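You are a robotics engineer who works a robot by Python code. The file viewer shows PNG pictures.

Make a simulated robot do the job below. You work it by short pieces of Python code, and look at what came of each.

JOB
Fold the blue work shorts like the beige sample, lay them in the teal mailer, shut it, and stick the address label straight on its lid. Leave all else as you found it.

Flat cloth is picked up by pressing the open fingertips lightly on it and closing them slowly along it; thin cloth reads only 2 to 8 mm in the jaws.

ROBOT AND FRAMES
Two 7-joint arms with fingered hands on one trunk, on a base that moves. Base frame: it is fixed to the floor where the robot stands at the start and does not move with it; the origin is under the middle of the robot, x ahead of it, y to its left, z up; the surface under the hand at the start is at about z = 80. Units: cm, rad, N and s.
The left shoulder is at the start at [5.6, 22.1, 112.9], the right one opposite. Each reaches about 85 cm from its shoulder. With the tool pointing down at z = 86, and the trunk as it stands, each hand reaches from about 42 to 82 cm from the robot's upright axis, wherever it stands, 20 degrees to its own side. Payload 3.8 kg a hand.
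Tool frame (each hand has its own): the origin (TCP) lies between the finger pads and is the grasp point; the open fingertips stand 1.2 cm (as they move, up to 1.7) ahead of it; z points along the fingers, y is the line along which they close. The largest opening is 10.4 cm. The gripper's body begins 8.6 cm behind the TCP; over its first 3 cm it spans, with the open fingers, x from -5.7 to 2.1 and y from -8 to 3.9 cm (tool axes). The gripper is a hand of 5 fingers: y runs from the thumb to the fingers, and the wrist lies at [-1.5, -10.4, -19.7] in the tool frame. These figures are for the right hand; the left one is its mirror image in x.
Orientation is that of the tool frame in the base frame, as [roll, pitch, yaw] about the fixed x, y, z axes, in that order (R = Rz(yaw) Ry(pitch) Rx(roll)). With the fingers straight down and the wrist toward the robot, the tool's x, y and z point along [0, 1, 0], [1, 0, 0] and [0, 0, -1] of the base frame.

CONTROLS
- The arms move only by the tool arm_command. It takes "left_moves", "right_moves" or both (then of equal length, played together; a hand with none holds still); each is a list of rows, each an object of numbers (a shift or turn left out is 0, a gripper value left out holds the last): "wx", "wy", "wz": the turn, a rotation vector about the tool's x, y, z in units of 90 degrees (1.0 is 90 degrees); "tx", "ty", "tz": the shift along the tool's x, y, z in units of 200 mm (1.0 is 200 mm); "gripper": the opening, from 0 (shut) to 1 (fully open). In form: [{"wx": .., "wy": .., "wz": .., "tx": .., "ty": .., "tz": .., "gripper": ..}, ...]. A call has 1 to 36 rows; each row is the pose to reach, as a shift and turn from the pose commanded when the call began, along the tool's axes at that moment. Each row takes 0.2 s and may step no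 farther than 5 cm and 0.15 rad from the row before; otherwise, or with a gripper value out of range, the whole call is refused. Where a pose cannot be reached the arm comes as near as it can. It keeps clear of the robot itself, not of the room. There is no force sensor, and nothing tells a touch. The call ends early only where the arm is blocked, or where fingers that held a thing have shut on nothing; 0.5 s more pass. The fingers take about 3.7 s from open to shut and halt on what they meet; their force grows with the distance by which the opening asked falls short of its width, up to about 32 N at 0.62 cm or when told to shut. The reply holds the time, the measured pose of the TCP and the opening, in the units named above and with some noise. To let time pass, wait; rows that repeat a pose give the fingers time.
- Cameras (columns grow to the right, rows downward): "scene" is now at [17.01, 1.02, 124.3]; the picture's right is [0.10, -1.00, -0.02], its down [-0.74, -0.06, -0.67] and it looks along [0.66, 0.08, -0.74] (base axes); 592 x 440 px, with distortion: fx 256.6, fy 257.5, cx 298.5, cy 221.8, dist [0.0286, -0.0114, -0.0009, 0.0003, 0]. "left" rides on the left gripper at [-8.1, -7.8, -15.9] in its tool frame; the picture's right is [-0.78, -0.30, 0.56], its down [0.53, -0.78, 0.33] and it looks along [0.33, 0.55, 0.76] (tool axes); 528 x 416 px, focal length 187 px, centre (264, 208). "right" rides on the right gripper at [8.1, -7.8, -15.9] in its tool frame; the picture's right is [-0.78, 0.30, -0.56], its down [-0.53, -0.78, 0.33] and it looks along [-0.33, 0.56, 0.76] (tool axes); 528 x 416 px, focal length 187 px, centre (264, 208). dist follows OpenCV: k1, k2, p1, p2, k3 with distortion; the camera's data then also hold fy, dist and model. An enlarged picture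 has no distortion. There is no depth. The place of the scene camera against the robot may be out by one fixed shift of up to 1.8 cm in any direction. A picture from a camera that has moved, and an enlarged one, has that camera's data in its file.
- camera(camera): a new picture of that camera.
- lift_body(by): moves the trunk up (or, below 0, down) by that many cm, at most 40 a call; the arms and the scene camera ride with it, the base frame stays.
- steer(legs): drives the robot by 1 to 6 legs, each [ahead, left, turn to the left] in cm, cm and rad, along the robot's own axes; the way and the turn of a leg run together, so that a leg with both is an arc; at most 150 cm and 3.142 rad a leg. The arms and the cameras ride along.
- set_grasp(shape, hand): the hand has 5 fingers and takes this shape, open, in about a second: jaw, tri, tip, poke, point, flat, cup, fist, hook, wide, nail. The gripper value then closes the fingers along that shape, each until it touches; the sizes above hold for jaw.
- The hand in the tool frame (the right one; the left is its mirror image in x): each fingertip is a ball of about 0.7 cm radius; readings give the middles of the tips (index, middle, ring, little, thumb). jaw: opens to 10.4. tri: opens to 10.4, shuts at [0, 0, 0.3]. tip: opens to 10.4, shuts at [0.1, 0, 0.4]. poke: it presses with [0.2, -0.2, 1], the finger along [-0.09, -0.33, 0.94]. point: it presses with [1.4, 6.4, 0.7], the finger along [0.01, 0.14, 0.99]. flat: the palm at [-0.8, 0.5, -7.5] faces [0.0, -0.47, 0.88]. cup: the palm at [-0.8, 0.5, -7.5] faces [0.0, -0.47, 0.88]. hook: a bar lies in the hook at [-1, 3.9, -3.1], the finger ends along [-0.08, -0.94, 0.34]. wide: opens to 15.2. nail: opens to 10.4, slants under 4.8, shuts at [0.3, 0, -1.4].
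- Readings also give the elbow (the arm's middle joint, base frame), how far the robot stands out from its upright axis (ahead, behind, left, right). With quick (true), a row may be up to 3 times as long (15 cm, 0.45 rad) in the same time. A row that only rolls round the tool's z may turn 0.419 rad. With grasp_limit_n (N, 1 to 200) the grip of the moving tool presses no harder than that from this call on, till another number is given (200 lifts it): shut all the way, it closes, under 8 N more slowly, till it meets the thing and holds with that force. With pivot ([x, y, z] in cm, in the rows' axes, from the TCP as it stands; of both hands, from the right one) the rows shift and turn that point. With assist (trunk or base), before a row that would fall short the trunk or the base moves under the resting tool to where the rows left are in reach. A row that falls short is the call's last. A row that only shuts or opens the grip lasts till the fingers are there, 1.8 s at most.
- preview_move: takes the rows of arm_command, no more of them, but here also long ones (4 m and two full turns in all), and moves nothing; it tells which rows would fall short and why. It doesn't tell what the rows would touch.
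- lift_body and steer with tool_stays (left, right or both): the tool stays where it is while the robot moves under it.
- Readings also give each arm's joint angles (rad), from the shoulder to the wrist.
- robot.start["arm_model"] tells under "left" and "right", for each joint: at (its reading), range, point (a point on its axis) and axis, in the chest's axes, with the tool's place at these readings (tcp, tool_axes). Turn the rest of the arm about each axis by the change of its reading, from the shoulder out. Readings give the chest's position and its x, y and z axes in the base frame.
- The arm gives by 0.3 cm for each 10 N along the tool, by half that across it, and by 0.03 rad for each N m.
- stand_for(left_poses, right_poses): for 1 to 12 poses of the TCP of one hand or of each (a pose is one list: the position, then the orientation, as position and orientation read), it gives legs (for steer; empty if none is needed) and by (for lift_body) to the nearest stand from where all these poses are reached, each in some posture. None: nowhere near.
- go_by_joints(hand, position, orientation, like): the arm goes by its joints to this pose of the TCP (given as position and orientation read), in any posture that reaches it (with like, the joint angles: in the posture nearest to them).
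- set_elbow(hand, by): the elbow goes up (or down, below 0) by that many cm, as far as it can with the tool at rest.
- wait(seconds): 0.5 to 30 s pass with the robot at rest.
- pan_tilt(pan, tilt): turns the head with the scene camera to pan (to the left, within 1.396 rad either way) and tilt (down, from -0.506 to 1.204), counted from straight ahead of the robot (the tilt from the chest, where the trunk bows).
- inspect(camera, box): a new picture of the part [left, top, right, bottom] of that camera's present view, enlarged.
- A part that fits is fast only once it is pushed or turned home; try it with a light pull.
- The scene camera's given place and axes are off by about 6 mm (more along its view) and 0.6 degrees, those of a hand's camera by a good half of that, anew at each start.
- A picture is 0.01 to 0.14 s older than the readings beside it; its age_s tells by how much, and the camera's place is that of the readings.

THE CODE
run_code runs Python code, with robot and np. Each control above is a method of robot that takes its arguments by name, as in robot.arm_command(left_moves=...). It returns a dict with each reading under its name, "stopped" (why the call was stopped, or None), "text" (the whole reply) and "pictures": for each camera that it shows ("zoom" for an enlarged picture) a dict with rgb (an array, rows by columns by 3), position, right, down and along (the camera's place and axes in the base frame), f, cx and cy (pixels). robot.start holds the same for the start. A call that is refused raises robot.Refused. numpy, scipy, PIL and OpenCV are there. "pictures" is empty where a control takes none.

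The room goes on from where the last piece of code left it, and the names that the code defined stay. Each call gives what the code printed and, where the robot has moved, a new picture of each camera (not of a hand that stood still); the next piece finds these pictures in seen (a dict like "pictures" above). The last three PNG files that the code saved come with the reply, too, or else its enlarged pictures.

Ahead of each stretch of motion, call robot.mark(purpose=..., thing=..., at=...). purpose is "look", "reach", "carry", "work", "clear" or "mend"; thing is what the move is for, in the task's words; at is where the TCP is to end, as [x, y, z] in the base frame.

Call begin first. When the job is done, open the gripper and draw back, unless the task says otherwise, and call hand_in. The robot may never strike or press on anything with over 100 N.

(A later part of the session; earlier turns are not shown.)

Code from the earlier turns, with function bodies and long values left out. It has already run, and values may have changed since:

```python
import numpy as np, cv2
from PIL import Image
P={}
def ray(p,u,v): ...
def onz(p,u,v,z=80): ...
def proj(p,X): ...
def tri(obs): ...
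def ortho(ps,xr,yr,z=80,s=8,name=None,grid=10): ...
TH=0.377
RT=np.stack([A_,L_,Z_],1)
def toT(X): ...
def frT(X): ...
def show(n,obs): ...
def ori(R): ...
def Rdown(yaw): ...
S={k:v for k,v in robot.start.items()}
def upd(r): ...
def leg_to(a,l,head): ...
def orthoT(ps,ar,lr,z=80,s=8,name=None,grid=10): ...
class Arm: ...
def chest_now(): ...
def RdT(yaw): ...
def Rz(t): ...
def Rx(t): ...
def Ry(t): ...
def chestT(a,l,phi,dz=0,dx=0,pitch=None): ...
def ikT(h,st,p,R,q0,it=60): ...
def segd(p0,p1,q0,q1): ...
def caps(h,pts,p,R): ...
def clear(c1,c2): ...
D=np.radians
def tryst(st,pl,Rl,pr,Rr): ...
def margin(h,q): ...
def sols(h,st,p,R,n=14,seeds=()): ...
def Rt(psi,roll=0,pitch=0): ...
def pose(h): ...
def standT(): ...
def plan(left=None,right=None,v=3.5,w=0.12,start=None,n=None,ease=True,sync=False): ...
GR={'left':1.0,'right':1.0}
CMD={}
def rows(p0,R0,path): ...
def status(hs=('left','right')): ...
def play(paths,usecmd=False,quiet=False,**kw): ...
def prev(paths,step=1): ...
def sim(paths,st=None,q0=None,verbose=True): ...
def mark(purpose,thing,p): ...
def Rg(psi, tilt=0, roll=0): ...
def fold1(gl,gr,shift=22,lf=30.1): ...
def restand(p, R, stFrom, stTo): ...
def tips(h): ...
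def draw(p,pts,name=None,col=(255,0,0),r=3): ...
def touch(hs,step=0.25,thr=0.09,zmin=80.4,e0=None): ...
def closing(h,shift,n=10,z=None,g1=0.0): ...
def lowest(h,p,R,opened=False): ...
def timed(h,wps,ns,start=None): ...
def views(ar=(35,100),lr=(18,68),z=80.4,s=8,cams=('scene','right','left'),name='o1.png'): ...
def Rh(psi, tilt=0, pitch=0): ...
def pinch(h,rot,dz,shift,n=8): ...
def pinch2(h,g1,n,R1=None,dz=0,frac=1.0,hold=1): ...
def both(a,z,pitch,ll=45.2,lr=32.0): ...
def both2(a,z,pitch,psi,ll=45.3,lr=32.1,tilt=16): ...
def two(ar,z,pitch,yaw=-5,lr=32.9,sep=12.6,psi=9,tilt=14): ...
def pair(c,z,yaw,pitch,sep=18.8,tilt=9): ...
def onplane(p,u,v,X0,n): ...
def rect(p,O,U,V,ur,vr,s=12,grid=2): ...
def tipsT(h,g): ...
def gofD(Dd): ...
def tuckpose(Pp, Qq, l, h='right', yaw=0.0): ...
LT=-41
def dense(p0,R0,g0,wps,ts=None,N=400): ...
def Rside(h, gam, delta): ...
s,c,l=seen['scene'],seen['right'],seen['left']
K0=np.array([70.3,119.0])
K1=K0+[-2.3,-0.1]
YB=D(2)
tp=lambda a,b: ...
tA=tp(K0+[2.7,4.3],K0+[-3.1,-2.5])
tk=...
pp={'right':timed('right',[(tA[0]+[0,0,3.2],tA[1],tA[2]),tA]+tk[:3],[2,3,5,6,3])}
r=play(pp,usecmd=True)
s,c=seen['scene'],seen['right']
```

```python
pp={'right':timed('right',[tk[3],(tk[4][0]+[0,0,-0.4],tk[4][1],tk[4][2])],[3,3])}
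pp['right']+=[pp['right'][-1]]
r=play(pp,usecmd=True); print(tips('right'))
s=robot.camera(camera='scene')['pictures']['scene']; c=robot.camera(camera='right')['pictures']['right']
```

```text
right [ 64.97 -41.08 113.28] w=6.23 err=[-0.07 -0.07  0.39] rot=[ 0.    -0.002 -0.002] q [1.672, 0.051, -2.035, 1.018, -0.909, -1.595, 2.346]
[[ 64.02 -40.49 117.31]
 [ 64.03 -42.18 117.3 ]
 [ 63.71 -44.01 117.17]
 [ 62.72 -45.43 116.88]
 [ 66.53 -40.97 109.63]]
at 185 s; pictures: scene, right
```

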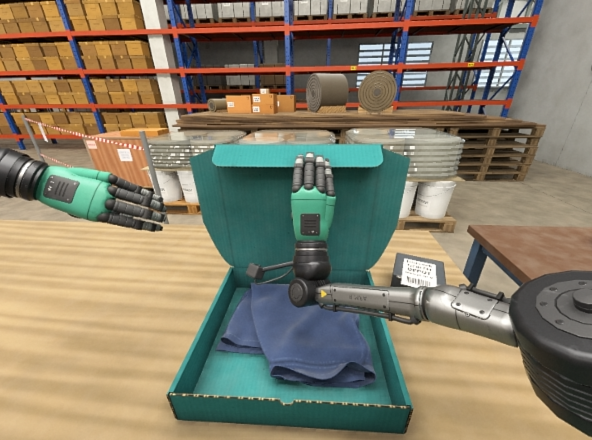

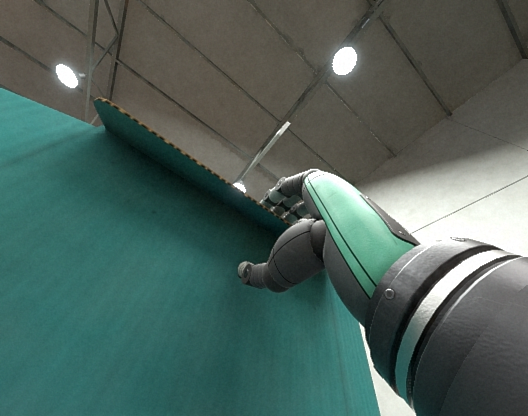

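```python
p0,R0=CMD['right']
pp={'right':timed('right',[(p0+[-2.2,0,2.0],Rz(YB)@Rh(0,0,103),0.68),(p0+[-9,-4,1.5],Rz(YB)@Rh(0,-5,85),0.68)],[3,4])}
mark('clear','mailer lid tuck flap',pp['right'][-1][0]); r=play(pp,usecmd=True)
P['b']=robot.inspect(camera='scene',box=[170,90,440,290])['pictures']['zoom']
```

```text
right [ 56.04 -45.1  114.43] w=6.78 err=[ 0.01 -0.09  0.04] rot=[0.004 0.003 0.003] q [1.864, 0.422, -1.911, 1.878, -0.525, -1.653, 1.878]
at 187 s; pictures: scene, right, 319_zoom.png
```

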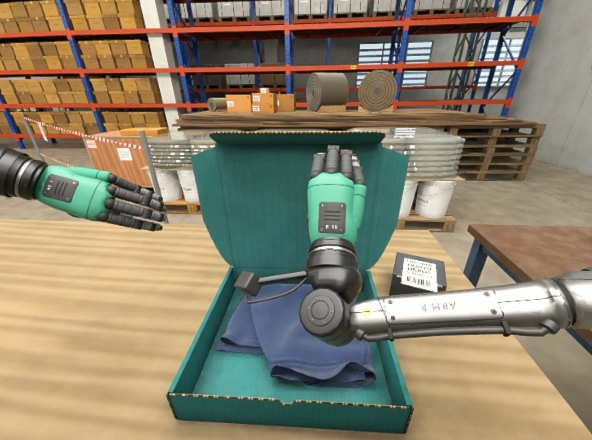

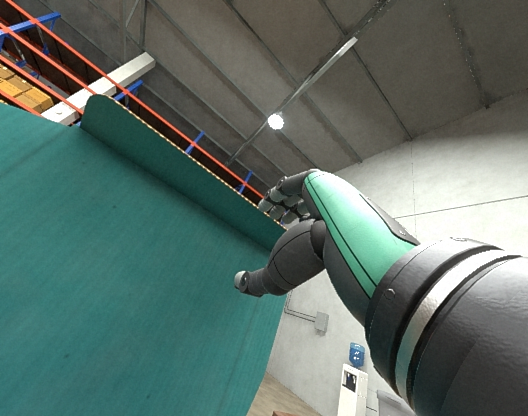

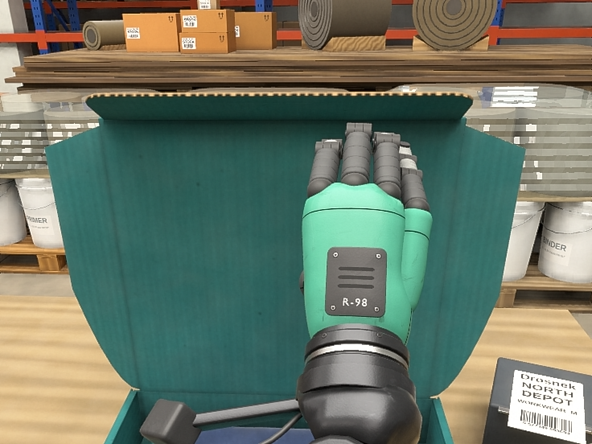

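```python
s,c=seen['scene'],seen['right']; P['s17'],P['r17']=s,c
a=show('TL',[(P['b'],99,122),(c,77,125)])
b=show('tuck edge L',[(P['b'],95,96),(c,99,94)])
f=show('flapL top',[(P['b'],47,148),(robot.camera(camera='left')['pictures']['left'],210,298)])
d=toT(b)-toT(a); print(d,np.degrees(np.arctan2(-d[0],d[2])))
```

```text
TL [ 71.23   4.46 119.11] [ 67.87 -22.07 119.11] [0.2, 0.2]
tuck edge L [ 67.87   1.75 121.93] [ 63.75 -23.36 121.93] [0.14, 0.14]
flapL top [ 69.8   10.56 115.97] [ 68.78 -15.88 115.97] [0.42, 0.42]
[-4.12 -1.29  2.82] 55.609685591287366
at 187 s; pictures: none, as the robot has not moved
```

```python
BX={'H':np.array([69.7,-38.9,86.6]),'yaw':D(1.8),'hw':17.3}
SG={'left':1,'right':-1}
def lidpt(h,s,f,u,phi):
    M=Rz(BX['yaw']); ph=D(phi); e=np.array([-np.cos(ph),0,np.sin(ph)]); n=np.array([-np.sin(ph),0,-np.cos(ph)])
    return BX['H']+M@(s*e+f*n+np.array([0,SG[h]*(BX['hw']+u),0]))
def sidepose(h,Pp,Qq=None,gam=None,Dd=None,s=20,phi=86.5,delta=32):
    h0=2.78*np.sin(D(delta))-0.28*np.cos(D(delta))
    if Qq is not None:
        du,df=Qq[0]-Pp[0],Qq[1]-Pp[1]; L=np.hypot(du,df); Dd=np.sqrt(L*L-h0*h0)
        gam=-np.degrees(np.arctan2(df,-du))-np.degrees(np.arctan2(h0,Dd))
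    g=gofD(Dd-0.08); R=Rz(BX['yaw'])@Rside(h,gam,delta)
    return (lidpt(h,s,Pp[1],Pp[0],phi)-R@tipsT(h,g)['thumb'],R,g,gam)
def crease_wps(h):
    return [sidepose(h,(8.2,-2.2),gam=-36,Dd=8.6),sidepose(h,(7.3,-3.2),gam=-36,Dd=8.6),sidepose(h,(5.2,-2.0),(-2.2,1.0)),sidepose(h,(5.1,1.2),(-3,0.95)),sidepose(h,(3.6,3.7),(-3.5,0.95)),sidepose(h,(1.1,4.7),(-5.2,1.3)),sidepose(h,(-1.6,4.2),(-7.8,1.7))]
def pushpose(h,theta,phi,s=26,r=4.0,rho=55,tilt=22,d=0.88,extra=(0,0)):
    t=D(theta); u=r*np.cos(t)+d*np.sin(t)+extra[0]; f=r*np.sin(t)-d*np.cos(t)+extra[1]
    R=Rz(BX['yaw'])@(Rg(-90,tilt,-rho) if h=='left' else Rg(90,-tilt,rho))
    return (lidpt(h,s,f,u,phi)-R@tipsT(h,0.0)['index'],R,0.0)
def close_wps(h):
    return [pushpose(h,50,87,extra=(2.5,-1.0),tilt=32),pushpose(h,50,86,tilt=32),pushpose(h,72,72,tilt=30),pushpose(h,92,57,tilt=27),pushpose(h,99,42,tilt=24),pushpose(h,99,27,r=3.7,tilt=20),pushpose(h,98,13.5,r=3.3,tilt=16)]
print([round(w[3]) for w in crease_wps('left')],[round(w[2],2) for w in crease_wps('left')])
for a0 in (3,6):
    st4=(a0,-39.2,0.0); cur=standT()
    preR=(lidpt('right',21,9,8,87),Rside('right',-25,35))
    s0={'left':restand(*pose('left'),cur,st4),'right':preR}
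    pr_=plan(right=[(*restand(*preR,st4,cur),0.68)],start=CMD); q,_=sim(pr_)
    pp=plan(left=[w[:3] for w in crease_wps('left')],right=[w[:3] for w in crease_wps('right')],start=s0,sync=True); q,_=sim(pp,st4,q)
    s1={h:pp[h][-1][:2] for h in pp}
    pc=plan(**{h:[(lidpt(h,22,11,3,87),Rside(h,5,40))]+close_wps(h) for h in pp},start=s1,sync=True); q,_=sim(pc,st4,q)
print(lowest('left',*close_wps('left')[-1][:2]),close_wps('left')[-1][0])
```

```text
[-36, -36, -31, -7, 12, 18, 11] [0.68, 0.68, 0.61, 0.62, 0.57, 0.53, 0.48]
worst {'right': 17.31} margin {'right': 0.03} clear 99.0 elbow z {'right': 116} {'right': [2.36, 1.12, -2.54, 1.62, -2.77, -0.77, 2.97]}
worst {'left': 0.02, 'right': 16.73} margin {'left': 0.48, 'right': 0.03} clear 16.2 elbow z {'left': 106, 'right': 120} {'left': [1.33, 0.9, -0.95, 2.0, 0.89, -0.94, -0.62], 'right': [2.28, 0.94, -2.05, 1.95, -2.09, 0.46, 2.84]}
worst {'left': 0.01, 'right': 0.02} margin {'left': 0.03, 'right': 0.2} clear 17.6 elbow z {'left': 99, 'right': 110} {'left': [-0.09, 1.09, -0.09, 1.89, 2.75, -1.01, -1.97], 'right': [1.51, 1.39, -1.96, 1.78, 0.25, 1.08, 0.7]}
worst {'right': 18.63} margin {'right': 0.03} clear 99.0 elbow z {'right': 116} {'right': [2.38, 1.2, -2.54, 1.71, -2.82, -0.75, 2.97]}
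worst {'left': 0.02, 'right': 17.95} margin {'left': 0.36, 'right': 0.03} clear 16.2 elbow z {'left': 106, 'right': 119} {'left': [1.29, 0.96, -0.92, 2.12, 0.87, -0.98, -0.56], 'right': [2.21, 1.03, -1.94, 2.07, -2.14, 0.55, 2.85]}
worst {'left': 0.02, 'right': 0.01} margin {'left': 0.03, 'right': 0.19} clear 17.6 elbow z {'left': 99, 'right': 111} {'left': [-0.3, 1.04, 0.09, 1.98, 2.69, -1.02, -1.95], 'right': [1.56, 1.48, -2.04, 1.88, 0.23, 1.06, 0.67]}
{'cam': 87.0, 'wrist': 86.7, 'thumbbase': 87.8, 'thumbmid': 87.4, 'knuckle': 94.5, 'little': 93.0, 'body': 87.6} [ 43.52240307 -21.13217424  89.09031962]
at 187 s; pictures: none, as the robot has not moved
```

```python
def close_wps(h,rho=43):
    return [pushpose(h,50,87,extra=(2.5,-1.0),tilt=32,rho=rho),pushpose(h,50,86,tilt=32,rho=rho),pushpose(h,72,72,tilt=30,rho=rho),pushpose(h,92,57,tilt=27,rho=rho),pushpose(h,99,42,tilt=24,rho=rho),pushpose(h,99,27,r=3.7,tilt=20,rho=rho),pushpose(h,98,13.5,r=3.3,tilt=16,rho=rho)]
for a0 in (3,5):
    st4=(a0,-39.2,0.0); cur=standT()
    preR=(lidpt('right',21,8,9,87),Rside('right',-22,36))
    s0={'left':restand(*pose('left'),cur,st4),'right':preR}
    pf=restand(*preR,st4,cur)
    pr_=plan(right=[([54,-53,111],Rh(5,-12,40),0.68),([54,-61,109],Rside('right',25,55),0.68),(*pf,0.68)],start=CMD); q,_=sim(pr_)
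    r=robot.preview_move(right_moves=rows(*CMD['right'],pr_['right'])); print(len(pr_['right']),pf[0],r['text'].split('right fingertips')[0])
    pp=plan(left=[w[:3] for w in crease_wps('left')],right=[w[:3] for w in crease_wps('right')],start=s0,sync=True); q,_=sim(pp,st4,q)
    s1={h:pp[h][-1][:2] for h in pp}
    pc=plan(**{h:[(lidpt(h,22,11,3,87),Rside(h,5,40))]+close_wps(h) for h in pp},start=s1,sync=True); q,_=sim(pc,st4,q)
```

```text
worst {'right': 0.01} margin {'right': 0.37} clear 99.0 elbow z {'right': 115} {'right': [1.87, 1.27, -1.54, 1.59, 2.46, -1.02, -2.16]}
26 [ 53.32049048 -70.76767846 107.15253258] every row is in reach

worst {'left': 0.02, 'right': 0.02} margin {'left': 0.48, 'right': 0.25} clear 16.2 elbow z {'left': 106, 'right': 115} {'left': [1.33, 0.9, -0.95, 2.0, 0.89, -0.94, -0.62], 'right': [2.28, 0.94, -2.05, 1.95, 1.05, -0.46, -0.3]}
worst {'left': 0.02, 'right': 0.02} margin {'left': 0.03, 'right': 0.03} clear 17.6 elbow z {'left': 104, 'right': 104} {'left': [-0.11, 1.28, -0.07, 2.0, 2.69, -0.86, -1.9], 'right': [0.12, 1.28, -0.27, 1.9, 2.71, -0.97, -1.91]}
worst {'right': 0.01} margin {'right': 0.37} clear 99.0 elbow z {'right': 114} {'right': [1.89, 1.33, -1.56, 1.67, 2.46, -1.0, -2.14]}
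26 [ 51.32050648 -70.75967848 107.15253258] every row is in reach

worst {'left': 0.02, 'right': 0.02} margin {'left': 0.4, 'right': 0.24} clear 16.2 elbow z {'left': 106, 'right': 115} {'left': [1.31, 0.94, -0.93, 2.08, 0.87, -0.97, -0.58], 'right': [2.26, 1.0, -2.0, 2.03, 1.01, -0.51, -0.28]}
worst {'left': 0.02, 'right': 0.01} margin {'left': 0.03, 'right': 0.03} clear 17.6 elbow z {'left': 102, 'right': 104} {'left': [-0.29, 1.16, 0.14, 2.06, 2.55, -0.91, -1.81], 'right': [-0.11, 1.28, -0.06, 1.96, 2.69, -0.96, -1.91]}
at 187 s; pictures: scene
```

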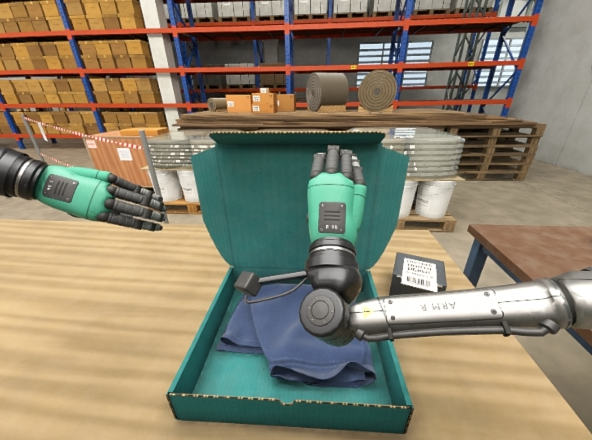

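```python
st4=(3,-39.2,0.0); cur=standT(); pf=restand(*preR,st4,cur)
pr_=plan(right=[([54,-53,111],Rh(5,-12,40),0.68),([54,-61,109],Rside('right',25,55),0.68),(*pf,0.68)],start=CMD,w=0.14)
mark('reach','mailer side flaps',preR[0]); r=play(pr_,usecmd=True)
if not r['stopped']:
    r=upd(robot.steer(legs=[leg_to(st4[0],st4[1],TH+st4[2])])); CMD.clear(); print(r['stopped'],standT()); status()
    print(tips('left'),tips('right'))
```

```text
right [ 53.32 -70.85 107.09] w=6.97 err=[ 0.   -0.08 -0.06] rot=[ 0.005  0.    -0.001] q [1.792, 1.274, -1.457, 1.6, 2.44, -1.016, -2.14]
None (np.float64(2.8183722836092073), np.float64(-39.57689322914298), 0.0030000000000000027)
left [ 62.82  -5.82 107.04] w=6.8 q [1.223, 1.114, -0.618, 1.356, 2.103, -1.37, -2.073]
right [ 61.44 -65.58 107.05] w=6.97 q [1.794, 1.272, -1.457, 1.599, 2.44, -1.018, -2.138]
[[ 61.45  -9.7  106.26]
 [ 62.28  -9.94 107.62]
 [ 63.07 -10.31 109.23]
 [ 63.01 -10.14 111.07]
 [ 64.39  -2.03 106.82]] [[ 59.85 -61.68 106.33]
 [ 60.72 -61.33 107.63]
 [ 61.34 -60.93 109.44]
 [ 61.1  -60.86 111.27]
 [ 63.27 -69.5  106.94]]
at 194 s; pictures: scene, right, left
```

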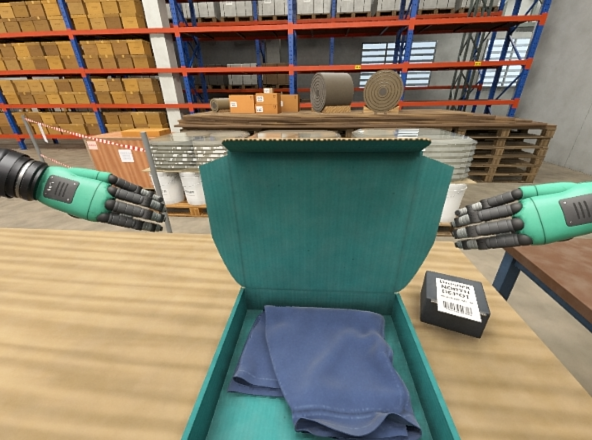

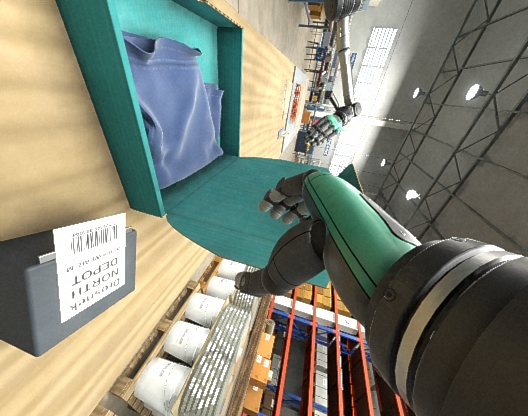

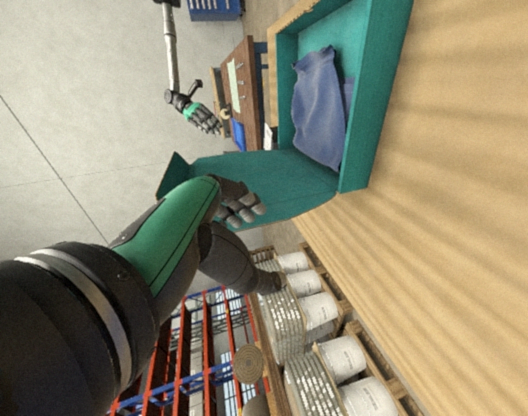

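```python
P['s18'],P['r18'],P['l18']=seen['scene'],seen['right'],seen['left']
P['lab_r']=robot.inspect(camera='right',box=[0,200,200,360])['pictures']['zoom']
P['lab_s']=robot.inspect(camera='scene',box=[405,260,510,345])['pictures']['zoom']
FL=[(0.7,0.8),(3.4,2.6),(7.4,4.3),(14.4,5.9),(29.4,5.9),(31.4,0.3)]
def boxlines(phi,thL=0,thR=0,tt=55):
    Ls=[]; M=Rz(BX['yaw']); H=BX['H']
    Ls.append([lidpt('left',0,0,0,phi),lidpt('left',32.3,0,0,phi),lidpt('right',32.3,0,0,phi),lidpt('right',0,0,0,phi),lidpt('left',0,0,0,phi)])
    for h,t in(('left',thL),('right',thR)):
        Ls.append([lidpt(h,s,w*np.sin(D(t)),w*np.cos(D(t)),phi) for s,w in FL])
    c,s_=6*np.cos(D(tt)),6*np.sin(D(tt))
    Ls.append([lidpt('left',32.3,0,-0.4,phi),lidpt('left',32.3+c,s_,-0.4,phi),lidpt('right',32.3+c,s_,-0.4,phi),lidpt('right',32.3,0,-0.4,phi)])
    W=18.75
    for z in(-0.4,-6.6): Ls.append([H+M@np.array(v) for v in([0,W,z],[-32.6,W,z],[-32.6,-W,z],[0,-W,z])])
    return Ls
def overlay(p,Ls,sc=1):
    im=cv2.resize(p['rgb'],None,fx=sc,fy=sc,interpolation=cv2.INTER_CUBIC)
    for L in Ls:
        for a,b in zip(L[:-1],L[1:]):
            pts=proj(p,np.linspace(a,b,12)@RT.T); ok=np.abs(pts).max(1)<3000
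            pts=((pts[ok]+0.5)*sc-0.5)
            if len(pts)>1: cv2.polylines(im,[np.round(pts*8).astype(np.int32)],False,(255,0,0),1,cv2.LINE_AA,3)
    return im
Ls=boxlines(87.7)
Image.fromarray(overlay(P['s18'],Ls,2)[200:880,300:1000]).save('o1.png')
Image.fromarray(np.hstack([overlay(P['r18'],Ls,2)[0:640,100:760],overlay(P['l18'],Ls,2)[0:640,280:860]])).save('o2.png')
Image.fromarray(np.hstack([P['lab_r']['rgb'],cv2.resize(P['lab_s']['rgb'],(555,416))])).save('o3.png')
```

```text
at 194 s; pictures: o1.png, o2.png, o3.png
```

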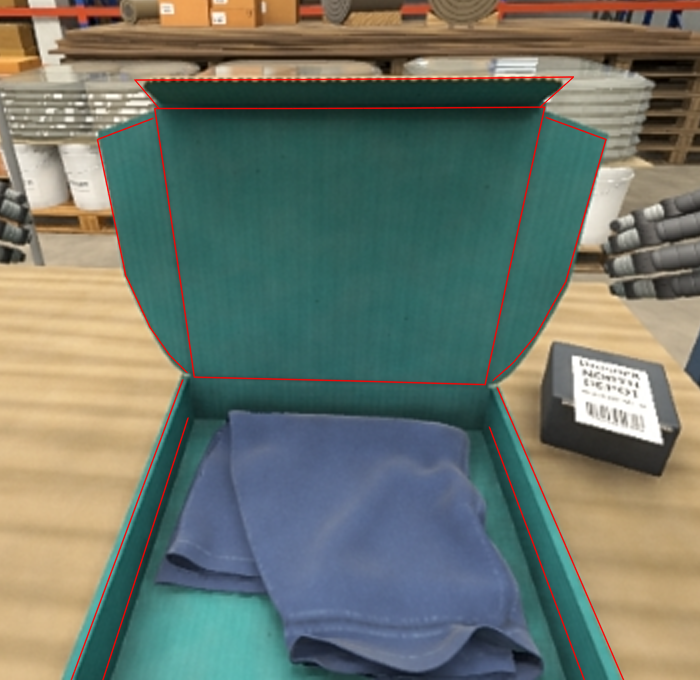

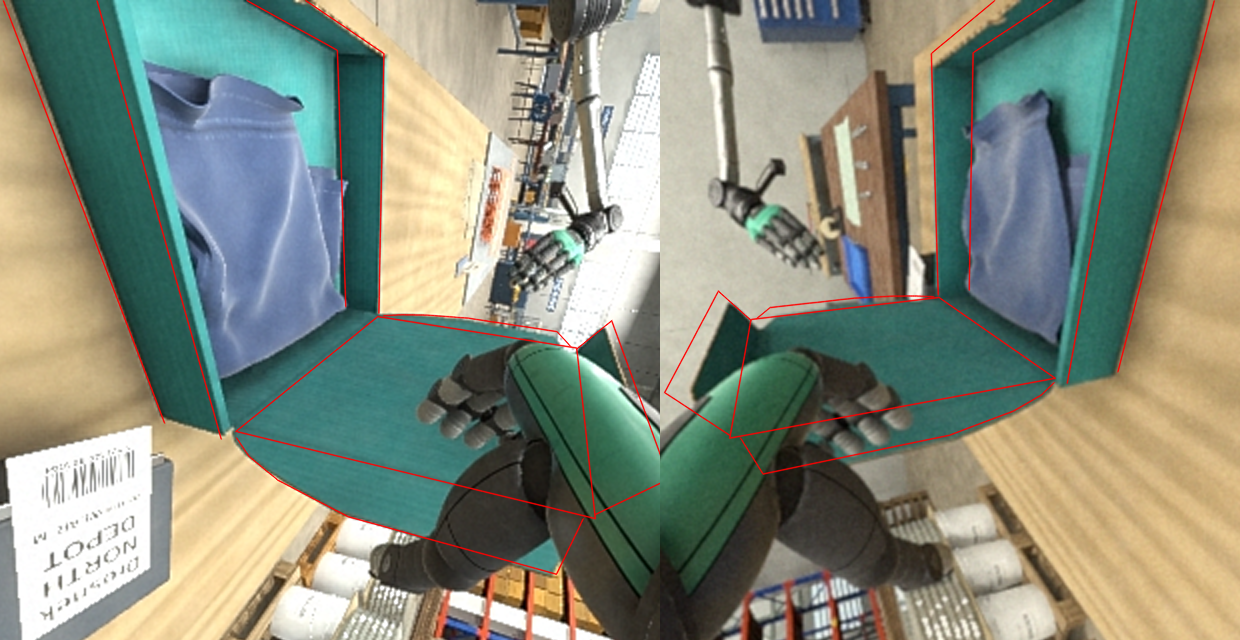

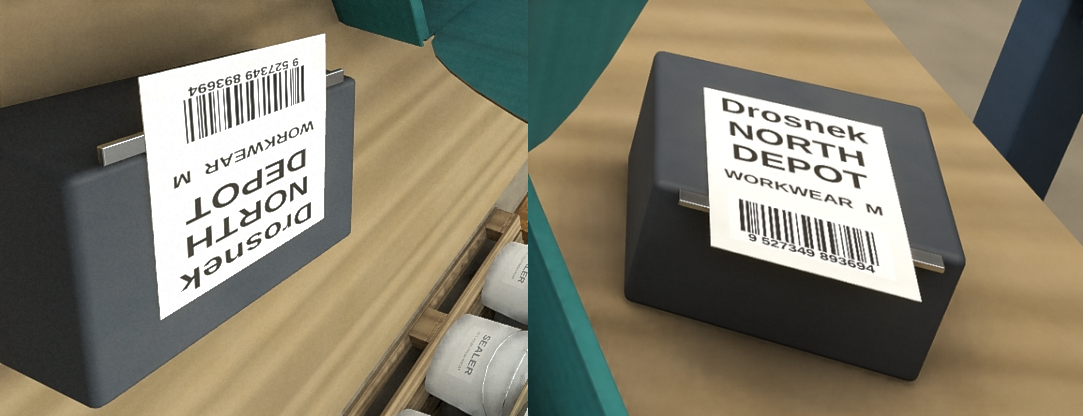

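```python
CW={h:[w[:3] for w in crease_wps(h)] for h in SG}
pre={h:sidepose(h,(9.0,2.0),gam=-32,Dd=8.6)[:3] for h in SG}
pp=plan(left=[pre['left'],CW['left'][0],CW['left'][1]],right=[pre['right'],CW['right'][0],CW['right'][1]],sync=True,v=1.6)
sim(pp); r=robot.preview_move(**{h+'_moves':rows(*pose(h),pp[h]) for h in pp}); print(r['text'].split('left fingertips')[0])
def toLid(h,X,phi):
    M=Rz(BX['yaw']); ph=D(phi); e=np.array([-np.cos(ph),0,np.sin(ph)]); n=np.array([-np.sin(ph),0,-np.cos(ph)])
    d=(np.asarray(X)-BX['H'])@M; return np.round(np.stack([d@e,SG[h]*d[...,1]-BX['hw'],d@n],-1),2)
if 'short' not in r['text']:
    mark('reach','mailer side flaps',CW['right'][1][0]); r=play(pp)
    for h in SG: print(h,'s,u,f',toLid(h,tips(h),87.7).tolist())
    P['a']=robot.inspect(camera='right',box=[170,150,350,330])['pictures']['zoom']
    P['b']=robot.inspect(camera='left',box=[180,150,360,330])['pictures']['zoom']
```

```text
worst {'left': 0.02, 'right': 0.02} margin {'left': 0.57, 'right': 0.3} clear 32.2 elbow z {'left': 106, 'right': 113} {'left': [1.38, 0.75, -0.71, 1.1, 2.05, -1.44, -2.26], 'right': [1.76, 0.79, -1.42, 0.94, 2.56, -1.33, -2.5]}
every row is in reach

left [ 68.17 -17.73 106.95] w=7.14 err=[-0.13 -0.08  0.04] rot=[ 0.002  0.003 -0.001] q [1.374, 0.757, -0.7, 1.114, 2.046, -1.436, -2.253]
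right [ 69.5  -60.3  106.95] w=6.97 err=[-0.13 -0.11  0.04] rot=[ 0.003  0.002 -0.002] q [1.689, 0.792, -1.286, 0.967, 2.466, -1.349, -2.452]
left s,u,f [[19.74, 0.49, 2.53], [21.11, 0.07, 1.76], [22.82, -0.35, 1.3], [24.68, -0.33, 1.4], [20.1, 7.24, -2.67]]
right s,u,f [[19.74, 0.65, 2.53], [21.08, 0.15, 1.78], [22.92, -0.32, 1.31], [24.73, -0.25, 1.59], [20.17, 7.44, -2.67]]
at 198 s; pictures: scene, right, left, 332_zoom.png, 333_zoom.png
```

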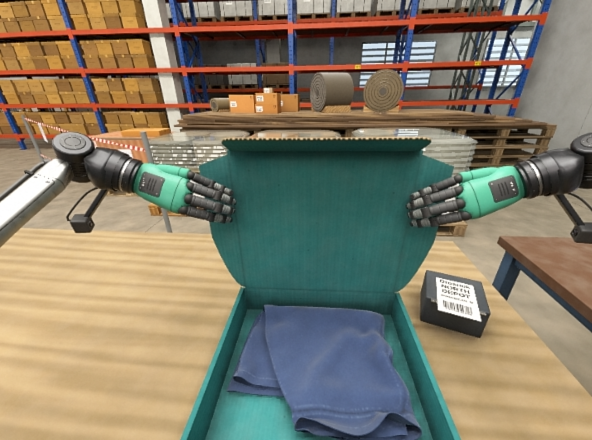

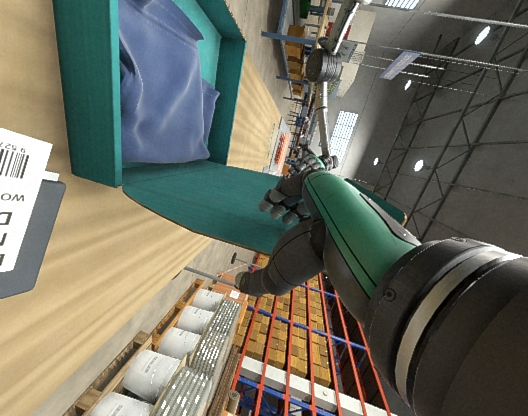

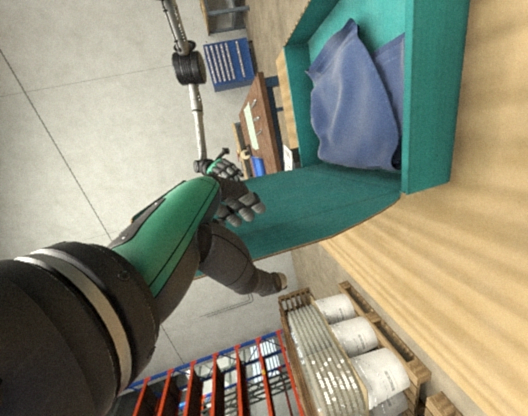

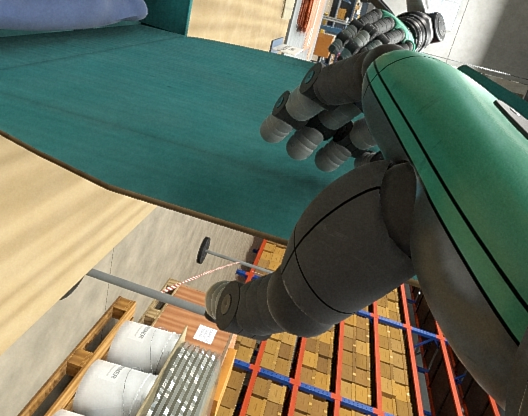

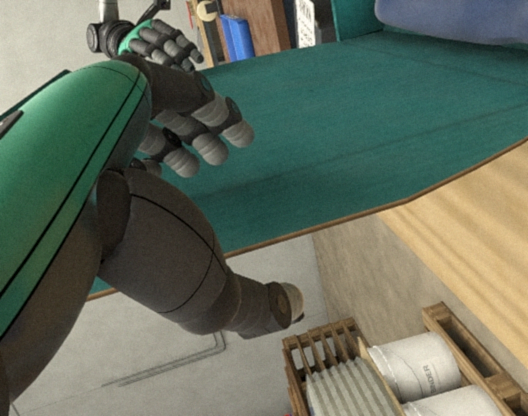

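```python
pp={h:timed(h,CW[h][2:5],[3,5,4]) for h in SG}
sim(pp); r=robot.preview_move(**{h+'_moves':rows(*CMD[h],pp[h]) for h in pp}); print(r['text'].split('left fingertips')[0])
if 'short' not in r['text']:
    mark('work','mailer side flaps',CW['right'][6][0]); r=play(pp,usecmd=True)
    for h in SG: print(h,'s,u,f',toLid(h,tips(h),86.5).tolist())
```

```text
worst {'left': 0.01, 'right': 0.02} margin {'left': 0.54, 'right': 0.41} clear 25.5 elbow z {'left': 106, 'right': 113} {'left': [1.29, 1.01, -0.9, 1.97, 1.02, -0.87, -0.74], 'right': [1.99, 1.08, -1.72, 1.92, 1.2, -0.54, -0.64]}
every row is in reach

left [ 64.65 -21.71 106.62] w=5.38 err=[-0.13  0.13  0.13] rot=[ 0.001 -0.004 -0.006] q [1.269, 1.021, -0.874, 1.986, 1.025, -0.871, -0.757]
right [ 65.68 -56.24 106.47] w=6.44 err=[-0.18 -0.01 -0.02] rot=[0.007 0.002 0.002] q [1.939, 1.093, -1.662, 1.932, 1.196, -0.562, -0.649]
left s,u,f [[19.48, -3.17, 2.66], [20.82, -3.03, 1.71], [22.43, -2.84, 1.04], [24.41, -3.06, 1.14], [20.28, 3.53, 3.68]]
right s,u,f [[19.42, -3.65, 2.63], [20.78, -3.53, 1.65], [22.29, -3.46, 1.09], [24.3, -3.63, 1.05], [19.97, 4.45, 3.97]]
at 201 s; pictures: scene, right, left
```

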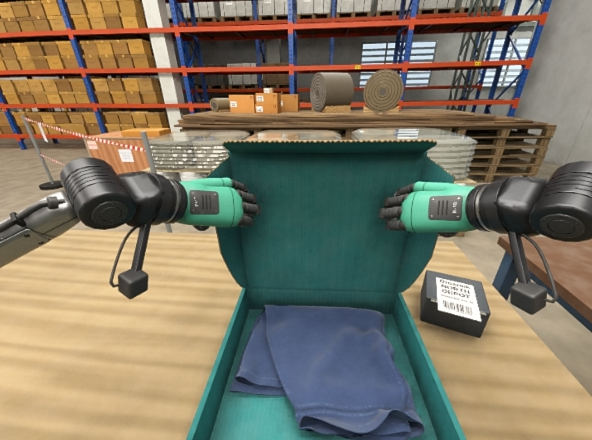

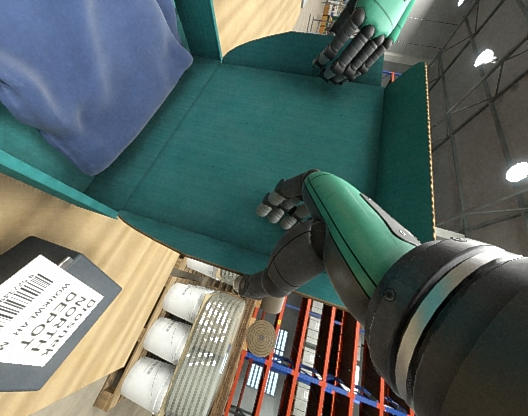

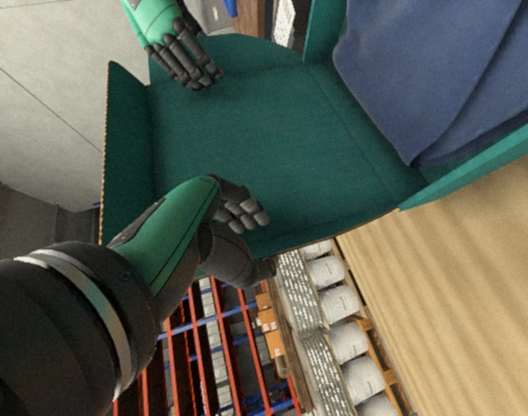

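```python
P['a']=robot.inspect(camera='right',box=[190,220,310,330])['pictures']['zoom']
P['b']=robot.inspect(camera='left',box=[210,210,330,320])['pictures']['zoom']
Ls=boxlines(86.5,60,52)
Image.fromarray(np.hstack([overlay(seen['right'],Ls,2)[0:700,100:900],overlay(seen['left'],Ls,2)[0:700,180:900]])).save('o2.png')
Image.fromarray(np.hstack([P['a']['rgb'],P['b']['rgb']])).save('o1.png')
Image.fromarray(overlay(seen['scene'],Ls,2)[200:880,300:1000]).save('o3.png')
print(S['left_fingertips'],S['right_fingertips'])
```

```text
[[-0.62, 3.28, 0.4], [1.03, 3.31, 0.41], [2.74, 3.24, 0.05], [4.29, 3.41, -1.21], [0.16, -3.51, 0.26]] [[0.56, 3.63, 0.37], [-1.12, 3.71, 0.38], [-2.68, 3.74, -0.04], [-4.31, 3.9, -1.21], [-0.04, -4.58, 0.34]]
at 202 s; pictures: o2.png, o1.png, o3.png
```

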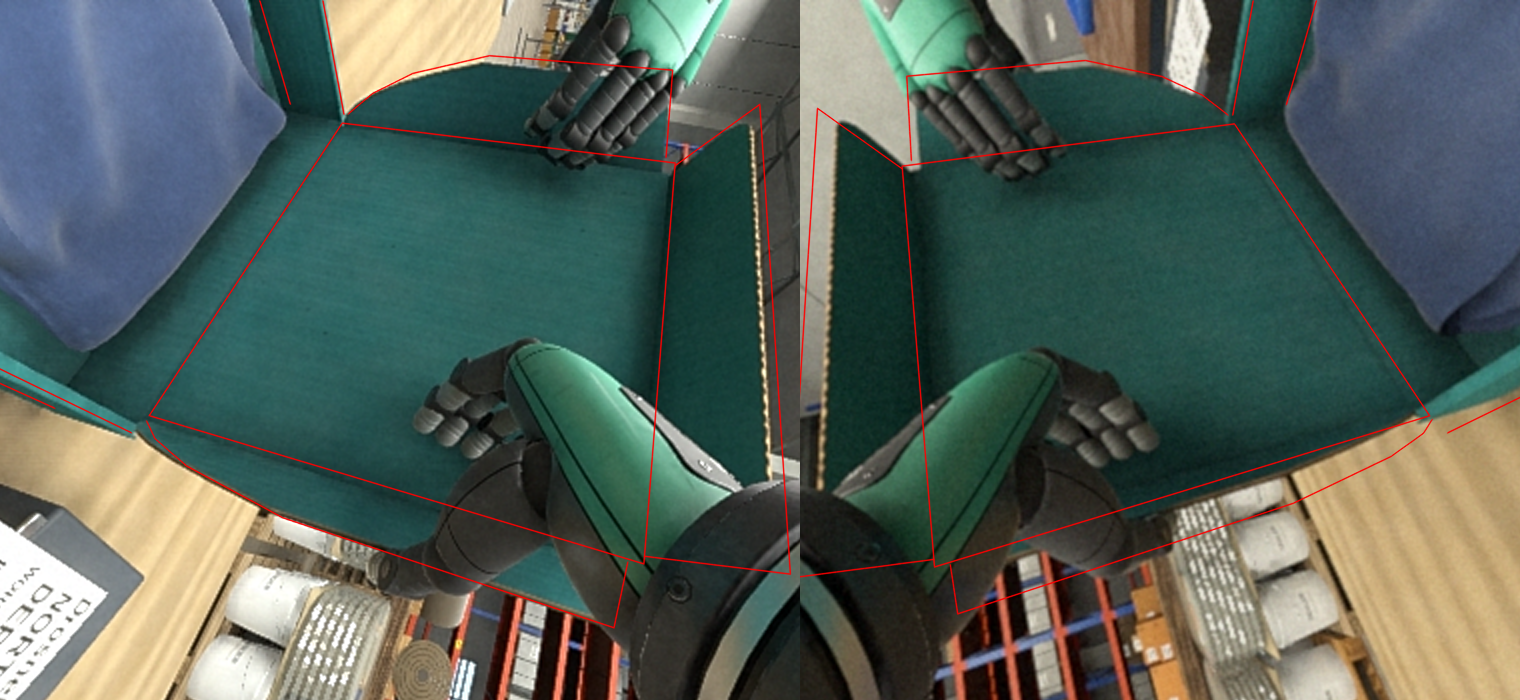

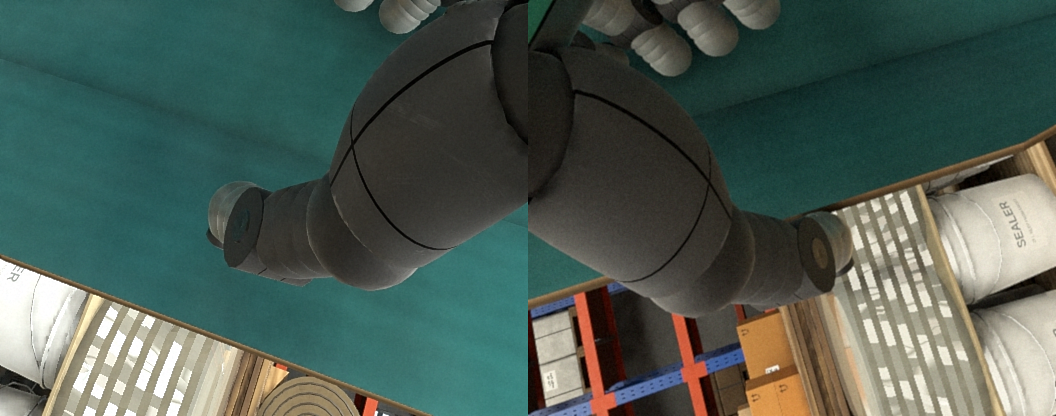

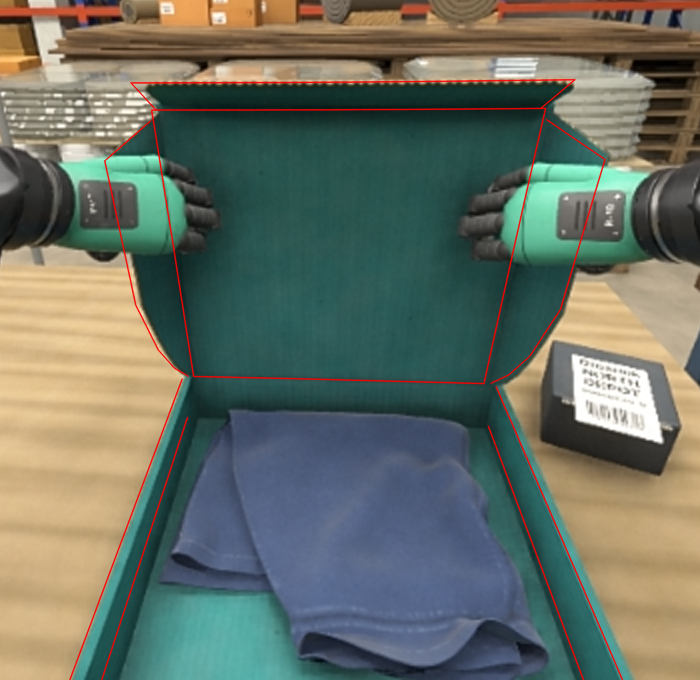

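```python
r=upd(robot.wait(seconds=0.5))
ps=[robot.camera(camera=c)['pictures'][c] for c in('scene','right','left')]
for h in SG: print(h,'s,u,f',toLid(h,tips(h),86.5).tolist())
Ls=boxlines(86.5,67,15)
Image.fromarray(np.hstack([overlay(ps[1],Ls,2)[0:750,100:900],overlay(ps[2],Ls,2)[0:750,180:900]])).save('o2.png')
Image.fromarray(overlay(ps[0],Ls,2)[200:880,300:1000]).save('o3.png')
```

```text
left s,u,f [[19.37, -3.7, 2.58], [20.81, -3.58, 1.58], [22.35, -3.43, 0.86], [24.33, -3.63, 1.03], [19.99, 3.61, 3.78]]
right s,u,f [[19.46, -3.6, 2.58], [20.83, -3.48, 1.59], [22.3, -3.32, 0.88], [24.35, -3.58, 0.99], [19.99, 3.86, 3.86]]
at 203 s; pictures: scene, left, o2.png, o3.png
```

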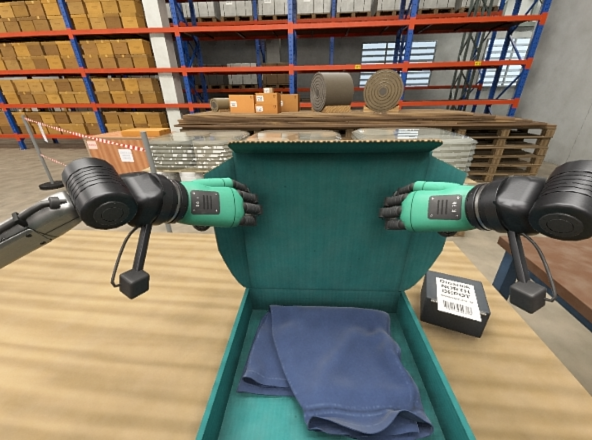

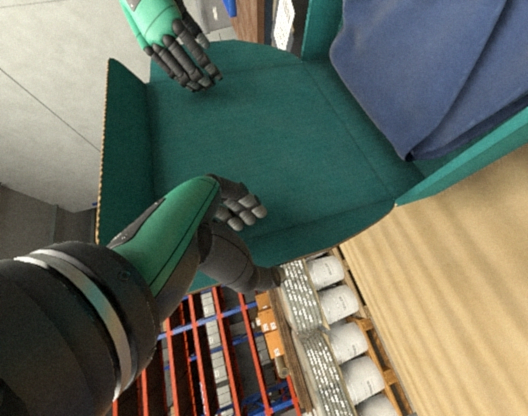

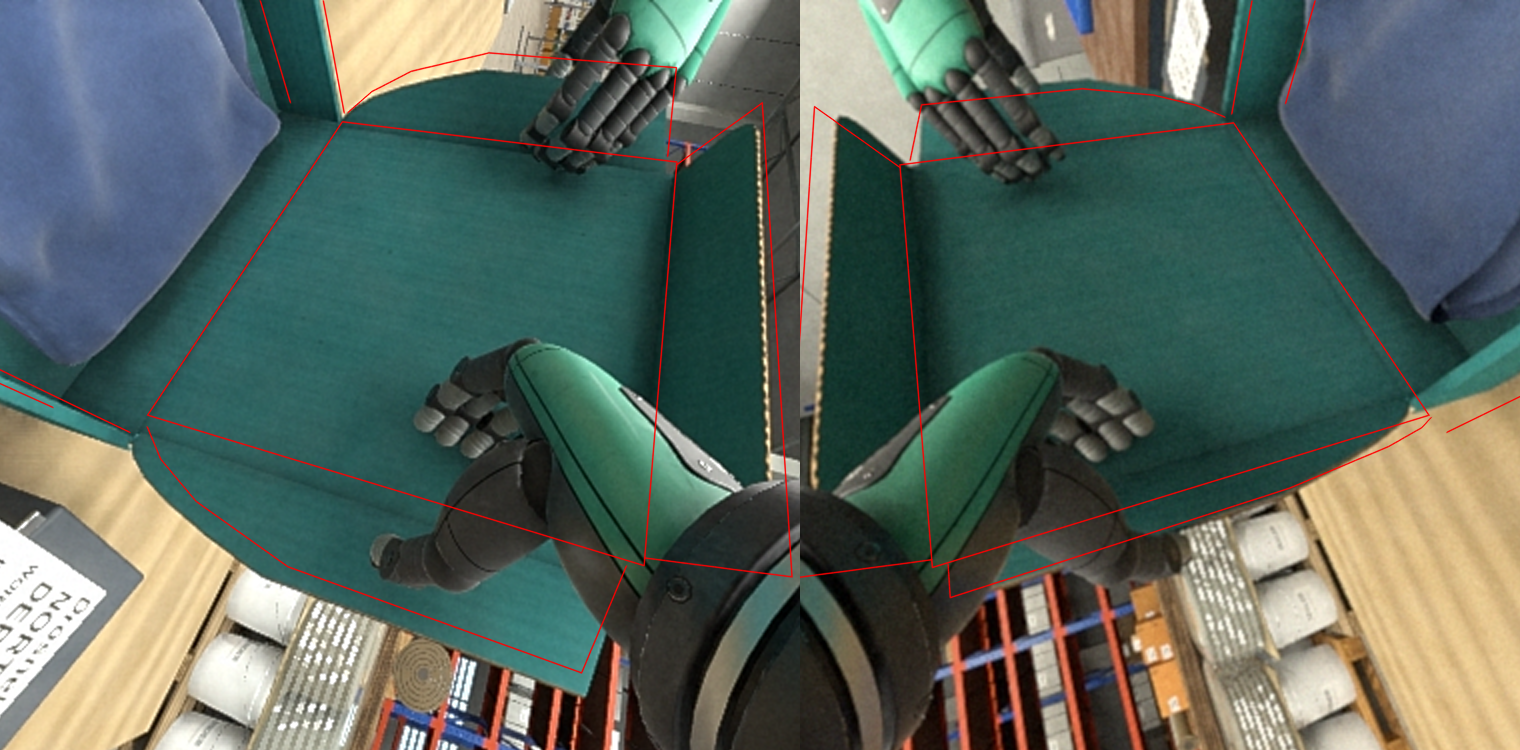

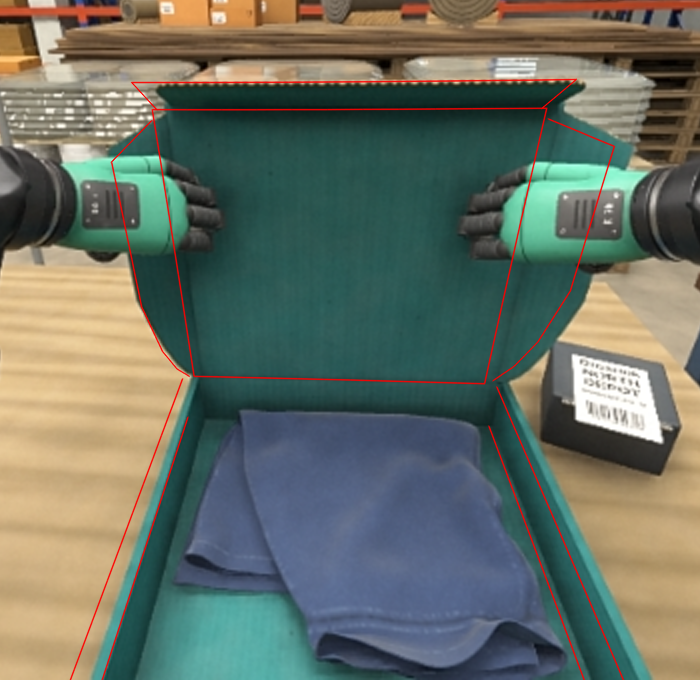

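```python
from scipy.optimize import least_squares
from scipy.ndimage import map_coordinates, gaussian_filter
def tealmask(rgb):
    x=rgb.astype(float); r_,g_,b_=x[...,0],x[...,1],x[...,2]
    return (g_-r_)/(g_+r_+8)
def fitbox(obs,x0,free=(0,1,2,3),verbose=True):
    # obs: (picture, function(params)->3D point, u, v); params: a,l,yaw,phi,thL,thR,tt
    x0=np.array(x0,float); free=list(free)
    def setx(z):
        x=x0.copy(); x[free]=z; BX['H']=np.array([x[0],x[1],86.6]); BX['yaw']=D(x[2]); return x
    def res(z):
        x=setx(z); out=[]
        for p,f,u,v in obs:
            X=frT(f(x)); o,d=ray(p,u,v); e=(X-o)-d*((X-o)@d); out+=list(e)
        return np.array(out)
    s=least_squares(res,x0[free],loss='soft_l1',f_scale=0.3); x=setx(s.x)
    if verbose: print(np.round(x,2),np.round(np.linalg.norm(s.fun.reshape(-1,3),axis=1),2))
    return x
def boxpt(a,l,z): return BX['H']+Rz(BX['yaw'])@np.array([a,l,z])
fTL=lambda x: lidpt('left',32.3,0,0,x[3]); fTR=lambda x: lidpt('right',32.3,0,0,x[3])
fHL=lambda x: lidpt('left',0.2,0,0,x[3]); fHR=lambda x: lidpt('right',0.2,0,0,x[3])
def fK(h,s=14.4,w=5.9): 
    i=4 if h=='left' else 5
    return lambda x: lidpt(h,s,w*np.sin(D(x[i])),w*np.cos(D(x[i])),x[3])
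Z1=robot.inspect(camera='scene',box=[200,120,480,330])['pictures']['zoom']
Z2=robot.inspect(camera='right',box=[90,10,450,380])['pictures']['zoom']
Z3=robot.inspect(camera='left',box=[80,10,440,310])['pictures']['zoom']
```

```text
at 203 s; pictures: 345_zoom.png, 346_zoom.png, 347_zoom.png
```

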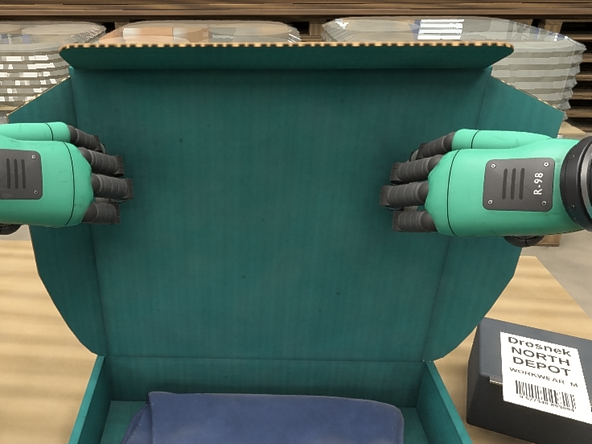

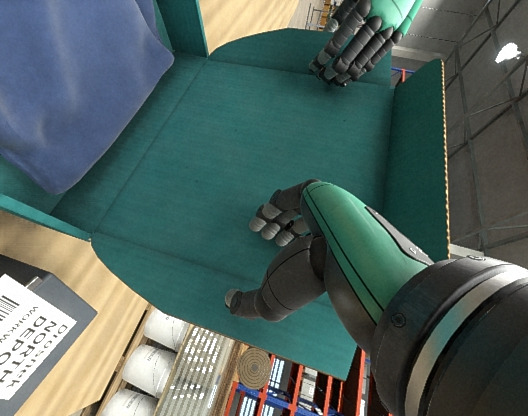

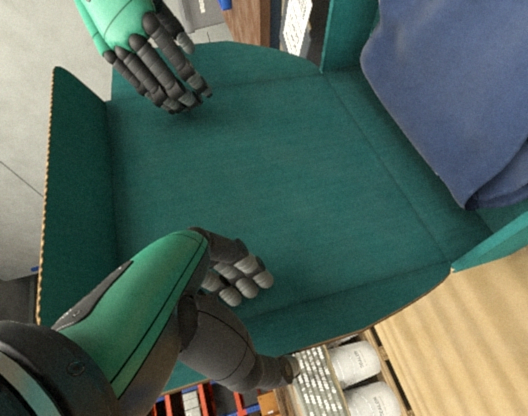

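```python
obs=[(Z1,fTL,70,67),(Z1,fTR,493,66),(Z1,fHL,104,356),(Z1,fHR,425,361),(Z1,fK('left'),38,272),(Z1,fK('right'),512,277),(Z1,fK('left',29.4),7,116),(Z1,fK('right',29.4),566,113),
     (Z2,fHL,206,58),(Z2,fHR,96,232),(Z2,fTL,396,85),(Z2,fK('right'),165,313),(Z2,fK('right',29.4),346,380),(Z2,fK('left'),287,28),
     (Z3,fHL,446,262),(Z3,fHR,322,72),(Z3,fTR,109,101),(Z3,fK('left'),353,334),(Z3,fK('right'),224,42)]
xb=fitbox(obs,[69.7,-40,2,86,45,22,55],free=(0,1,2,3,4,5))
for h in SG: print(h,'s,u,f',toLid(h,tips(h),xb[3]).tolist())
```

```text
[ 69.82 -40.32   3.14  87.2   39.12  34.43  55.  ] [0.43 0.52 0.73 0.64 0.21 0.63 0.36 0.61 0.2  0.23 0.09 0.42 0.06 0.75
 0.83 0.36 1.02 0.7  0.75]
left s,u,f [[19.33, -2.19, 2.54], [20.77, -2.1, 1.56], [22.33, -1.96, 0.86], [24.3, -2.15, 1.05], [19.92, 5.14, 3.58]]
right s,u,f [[19.45, -5.12, 3.18], [20.82, -4.98, 2.21], [22.3, -4.8, 1.52], [24.35, -5.07, 1.65], [19.97, 2.31, 4.64]]
at 203 s; pictures: none, as the robot has not moved
```

```python
PH=87.0; DD=7.48
sp=lambda h,Pp,g: sidepose(h,Pp,gam=g,Dd=DD,phi=PH)[:2]
print(gofD(DD-0.08),GR)
wl=[sp('left',(6.1,3.9),6),sp('left',(6.9,3.1),-6),sp('left',(6.7,1.0),-24),sp('left',(4.3,-0.1),-27)]
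wr=[sp('right',(4.8,5.0),8),sp('right',(7.0,3.4),-6),sp('right',(6.8,0.9),-24),sp('right',(4.3,-0.2),-27)]
pp={'left':timed('left',wl,[2,3,3,3]),'right':timed('right',wr,[2,3,3,3])}
sim(pp); r=robot.preview_move(**{h+'_moves':rows(*CMD[h],pp[h]) for h in pp}); print(r['text'].split('left fingertips')[0])
if 'short' not in r['text']:
    mark('mend','mailer side flaps',wr[-1][0]); r=play(pp,usecmd=True)
    for h in SG: print(h,'s,u,f',toLid(h,tips(h),PH).tolist())
    P['a']=robot.inspect(camera='right',box=[170,170,350,330])['pictures']['zoom']
    P['b']=robot.inspect(camera='left',box=[180,170,360,330])['pictures']['zoom']
```

```text
0.5699132111861138 {'left': 0.5730975336844519, 'right': 0.5730975336844519}
worst {'left': 0.01, 'right': 0.02} margin {'left': 0.53, 'right': 0.38} clear 28.2 elbow z {'left': 106, 'right': 113} {'left': [1.29, 0.9, -0.77, 1.51, 1.98, -1.09, -1.95], 'right': [1.74, 0.94, -1.41, 1.26, 2.49, -1.08, -2.32]}
every row is in reach

left [ 65.88 -22.17 106.78] w=5.85 err=[-0.09 -0.07  0.05] rot=[ 0.001  0.001 -0.006] q [1.276, 0.899, -0.757, 1.52, 1.974, -1.098, -1.951]
right [ 67.95 -58.93 106.71] w=5.91 err=[-0.14 -0.09 -0.02] rot=[ 0.003 -0.001  0.002] q [1.712, 0.946, -1.381, 1.279, 2.47, -1.08, -2.311]
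left s,u,f [[19.66, -2.25, 3.62], [21.1, -2.74, 2.77], [22.59, -3.02, 2.06], [24.63, -2.99, 2.36], [20.1, 4.32, -0.0]]
right s,u,f [[19.66, -2.06, 3.51], [21.04, -2.53, 2.67], [22.63, -2.78, 2.11], [24.49, -2.87, 2.32], [19.93, 4.57, -0.17]]
at 206 s; pictures: scene, right, left, 350_zoom.png, 351_zoom.png
```

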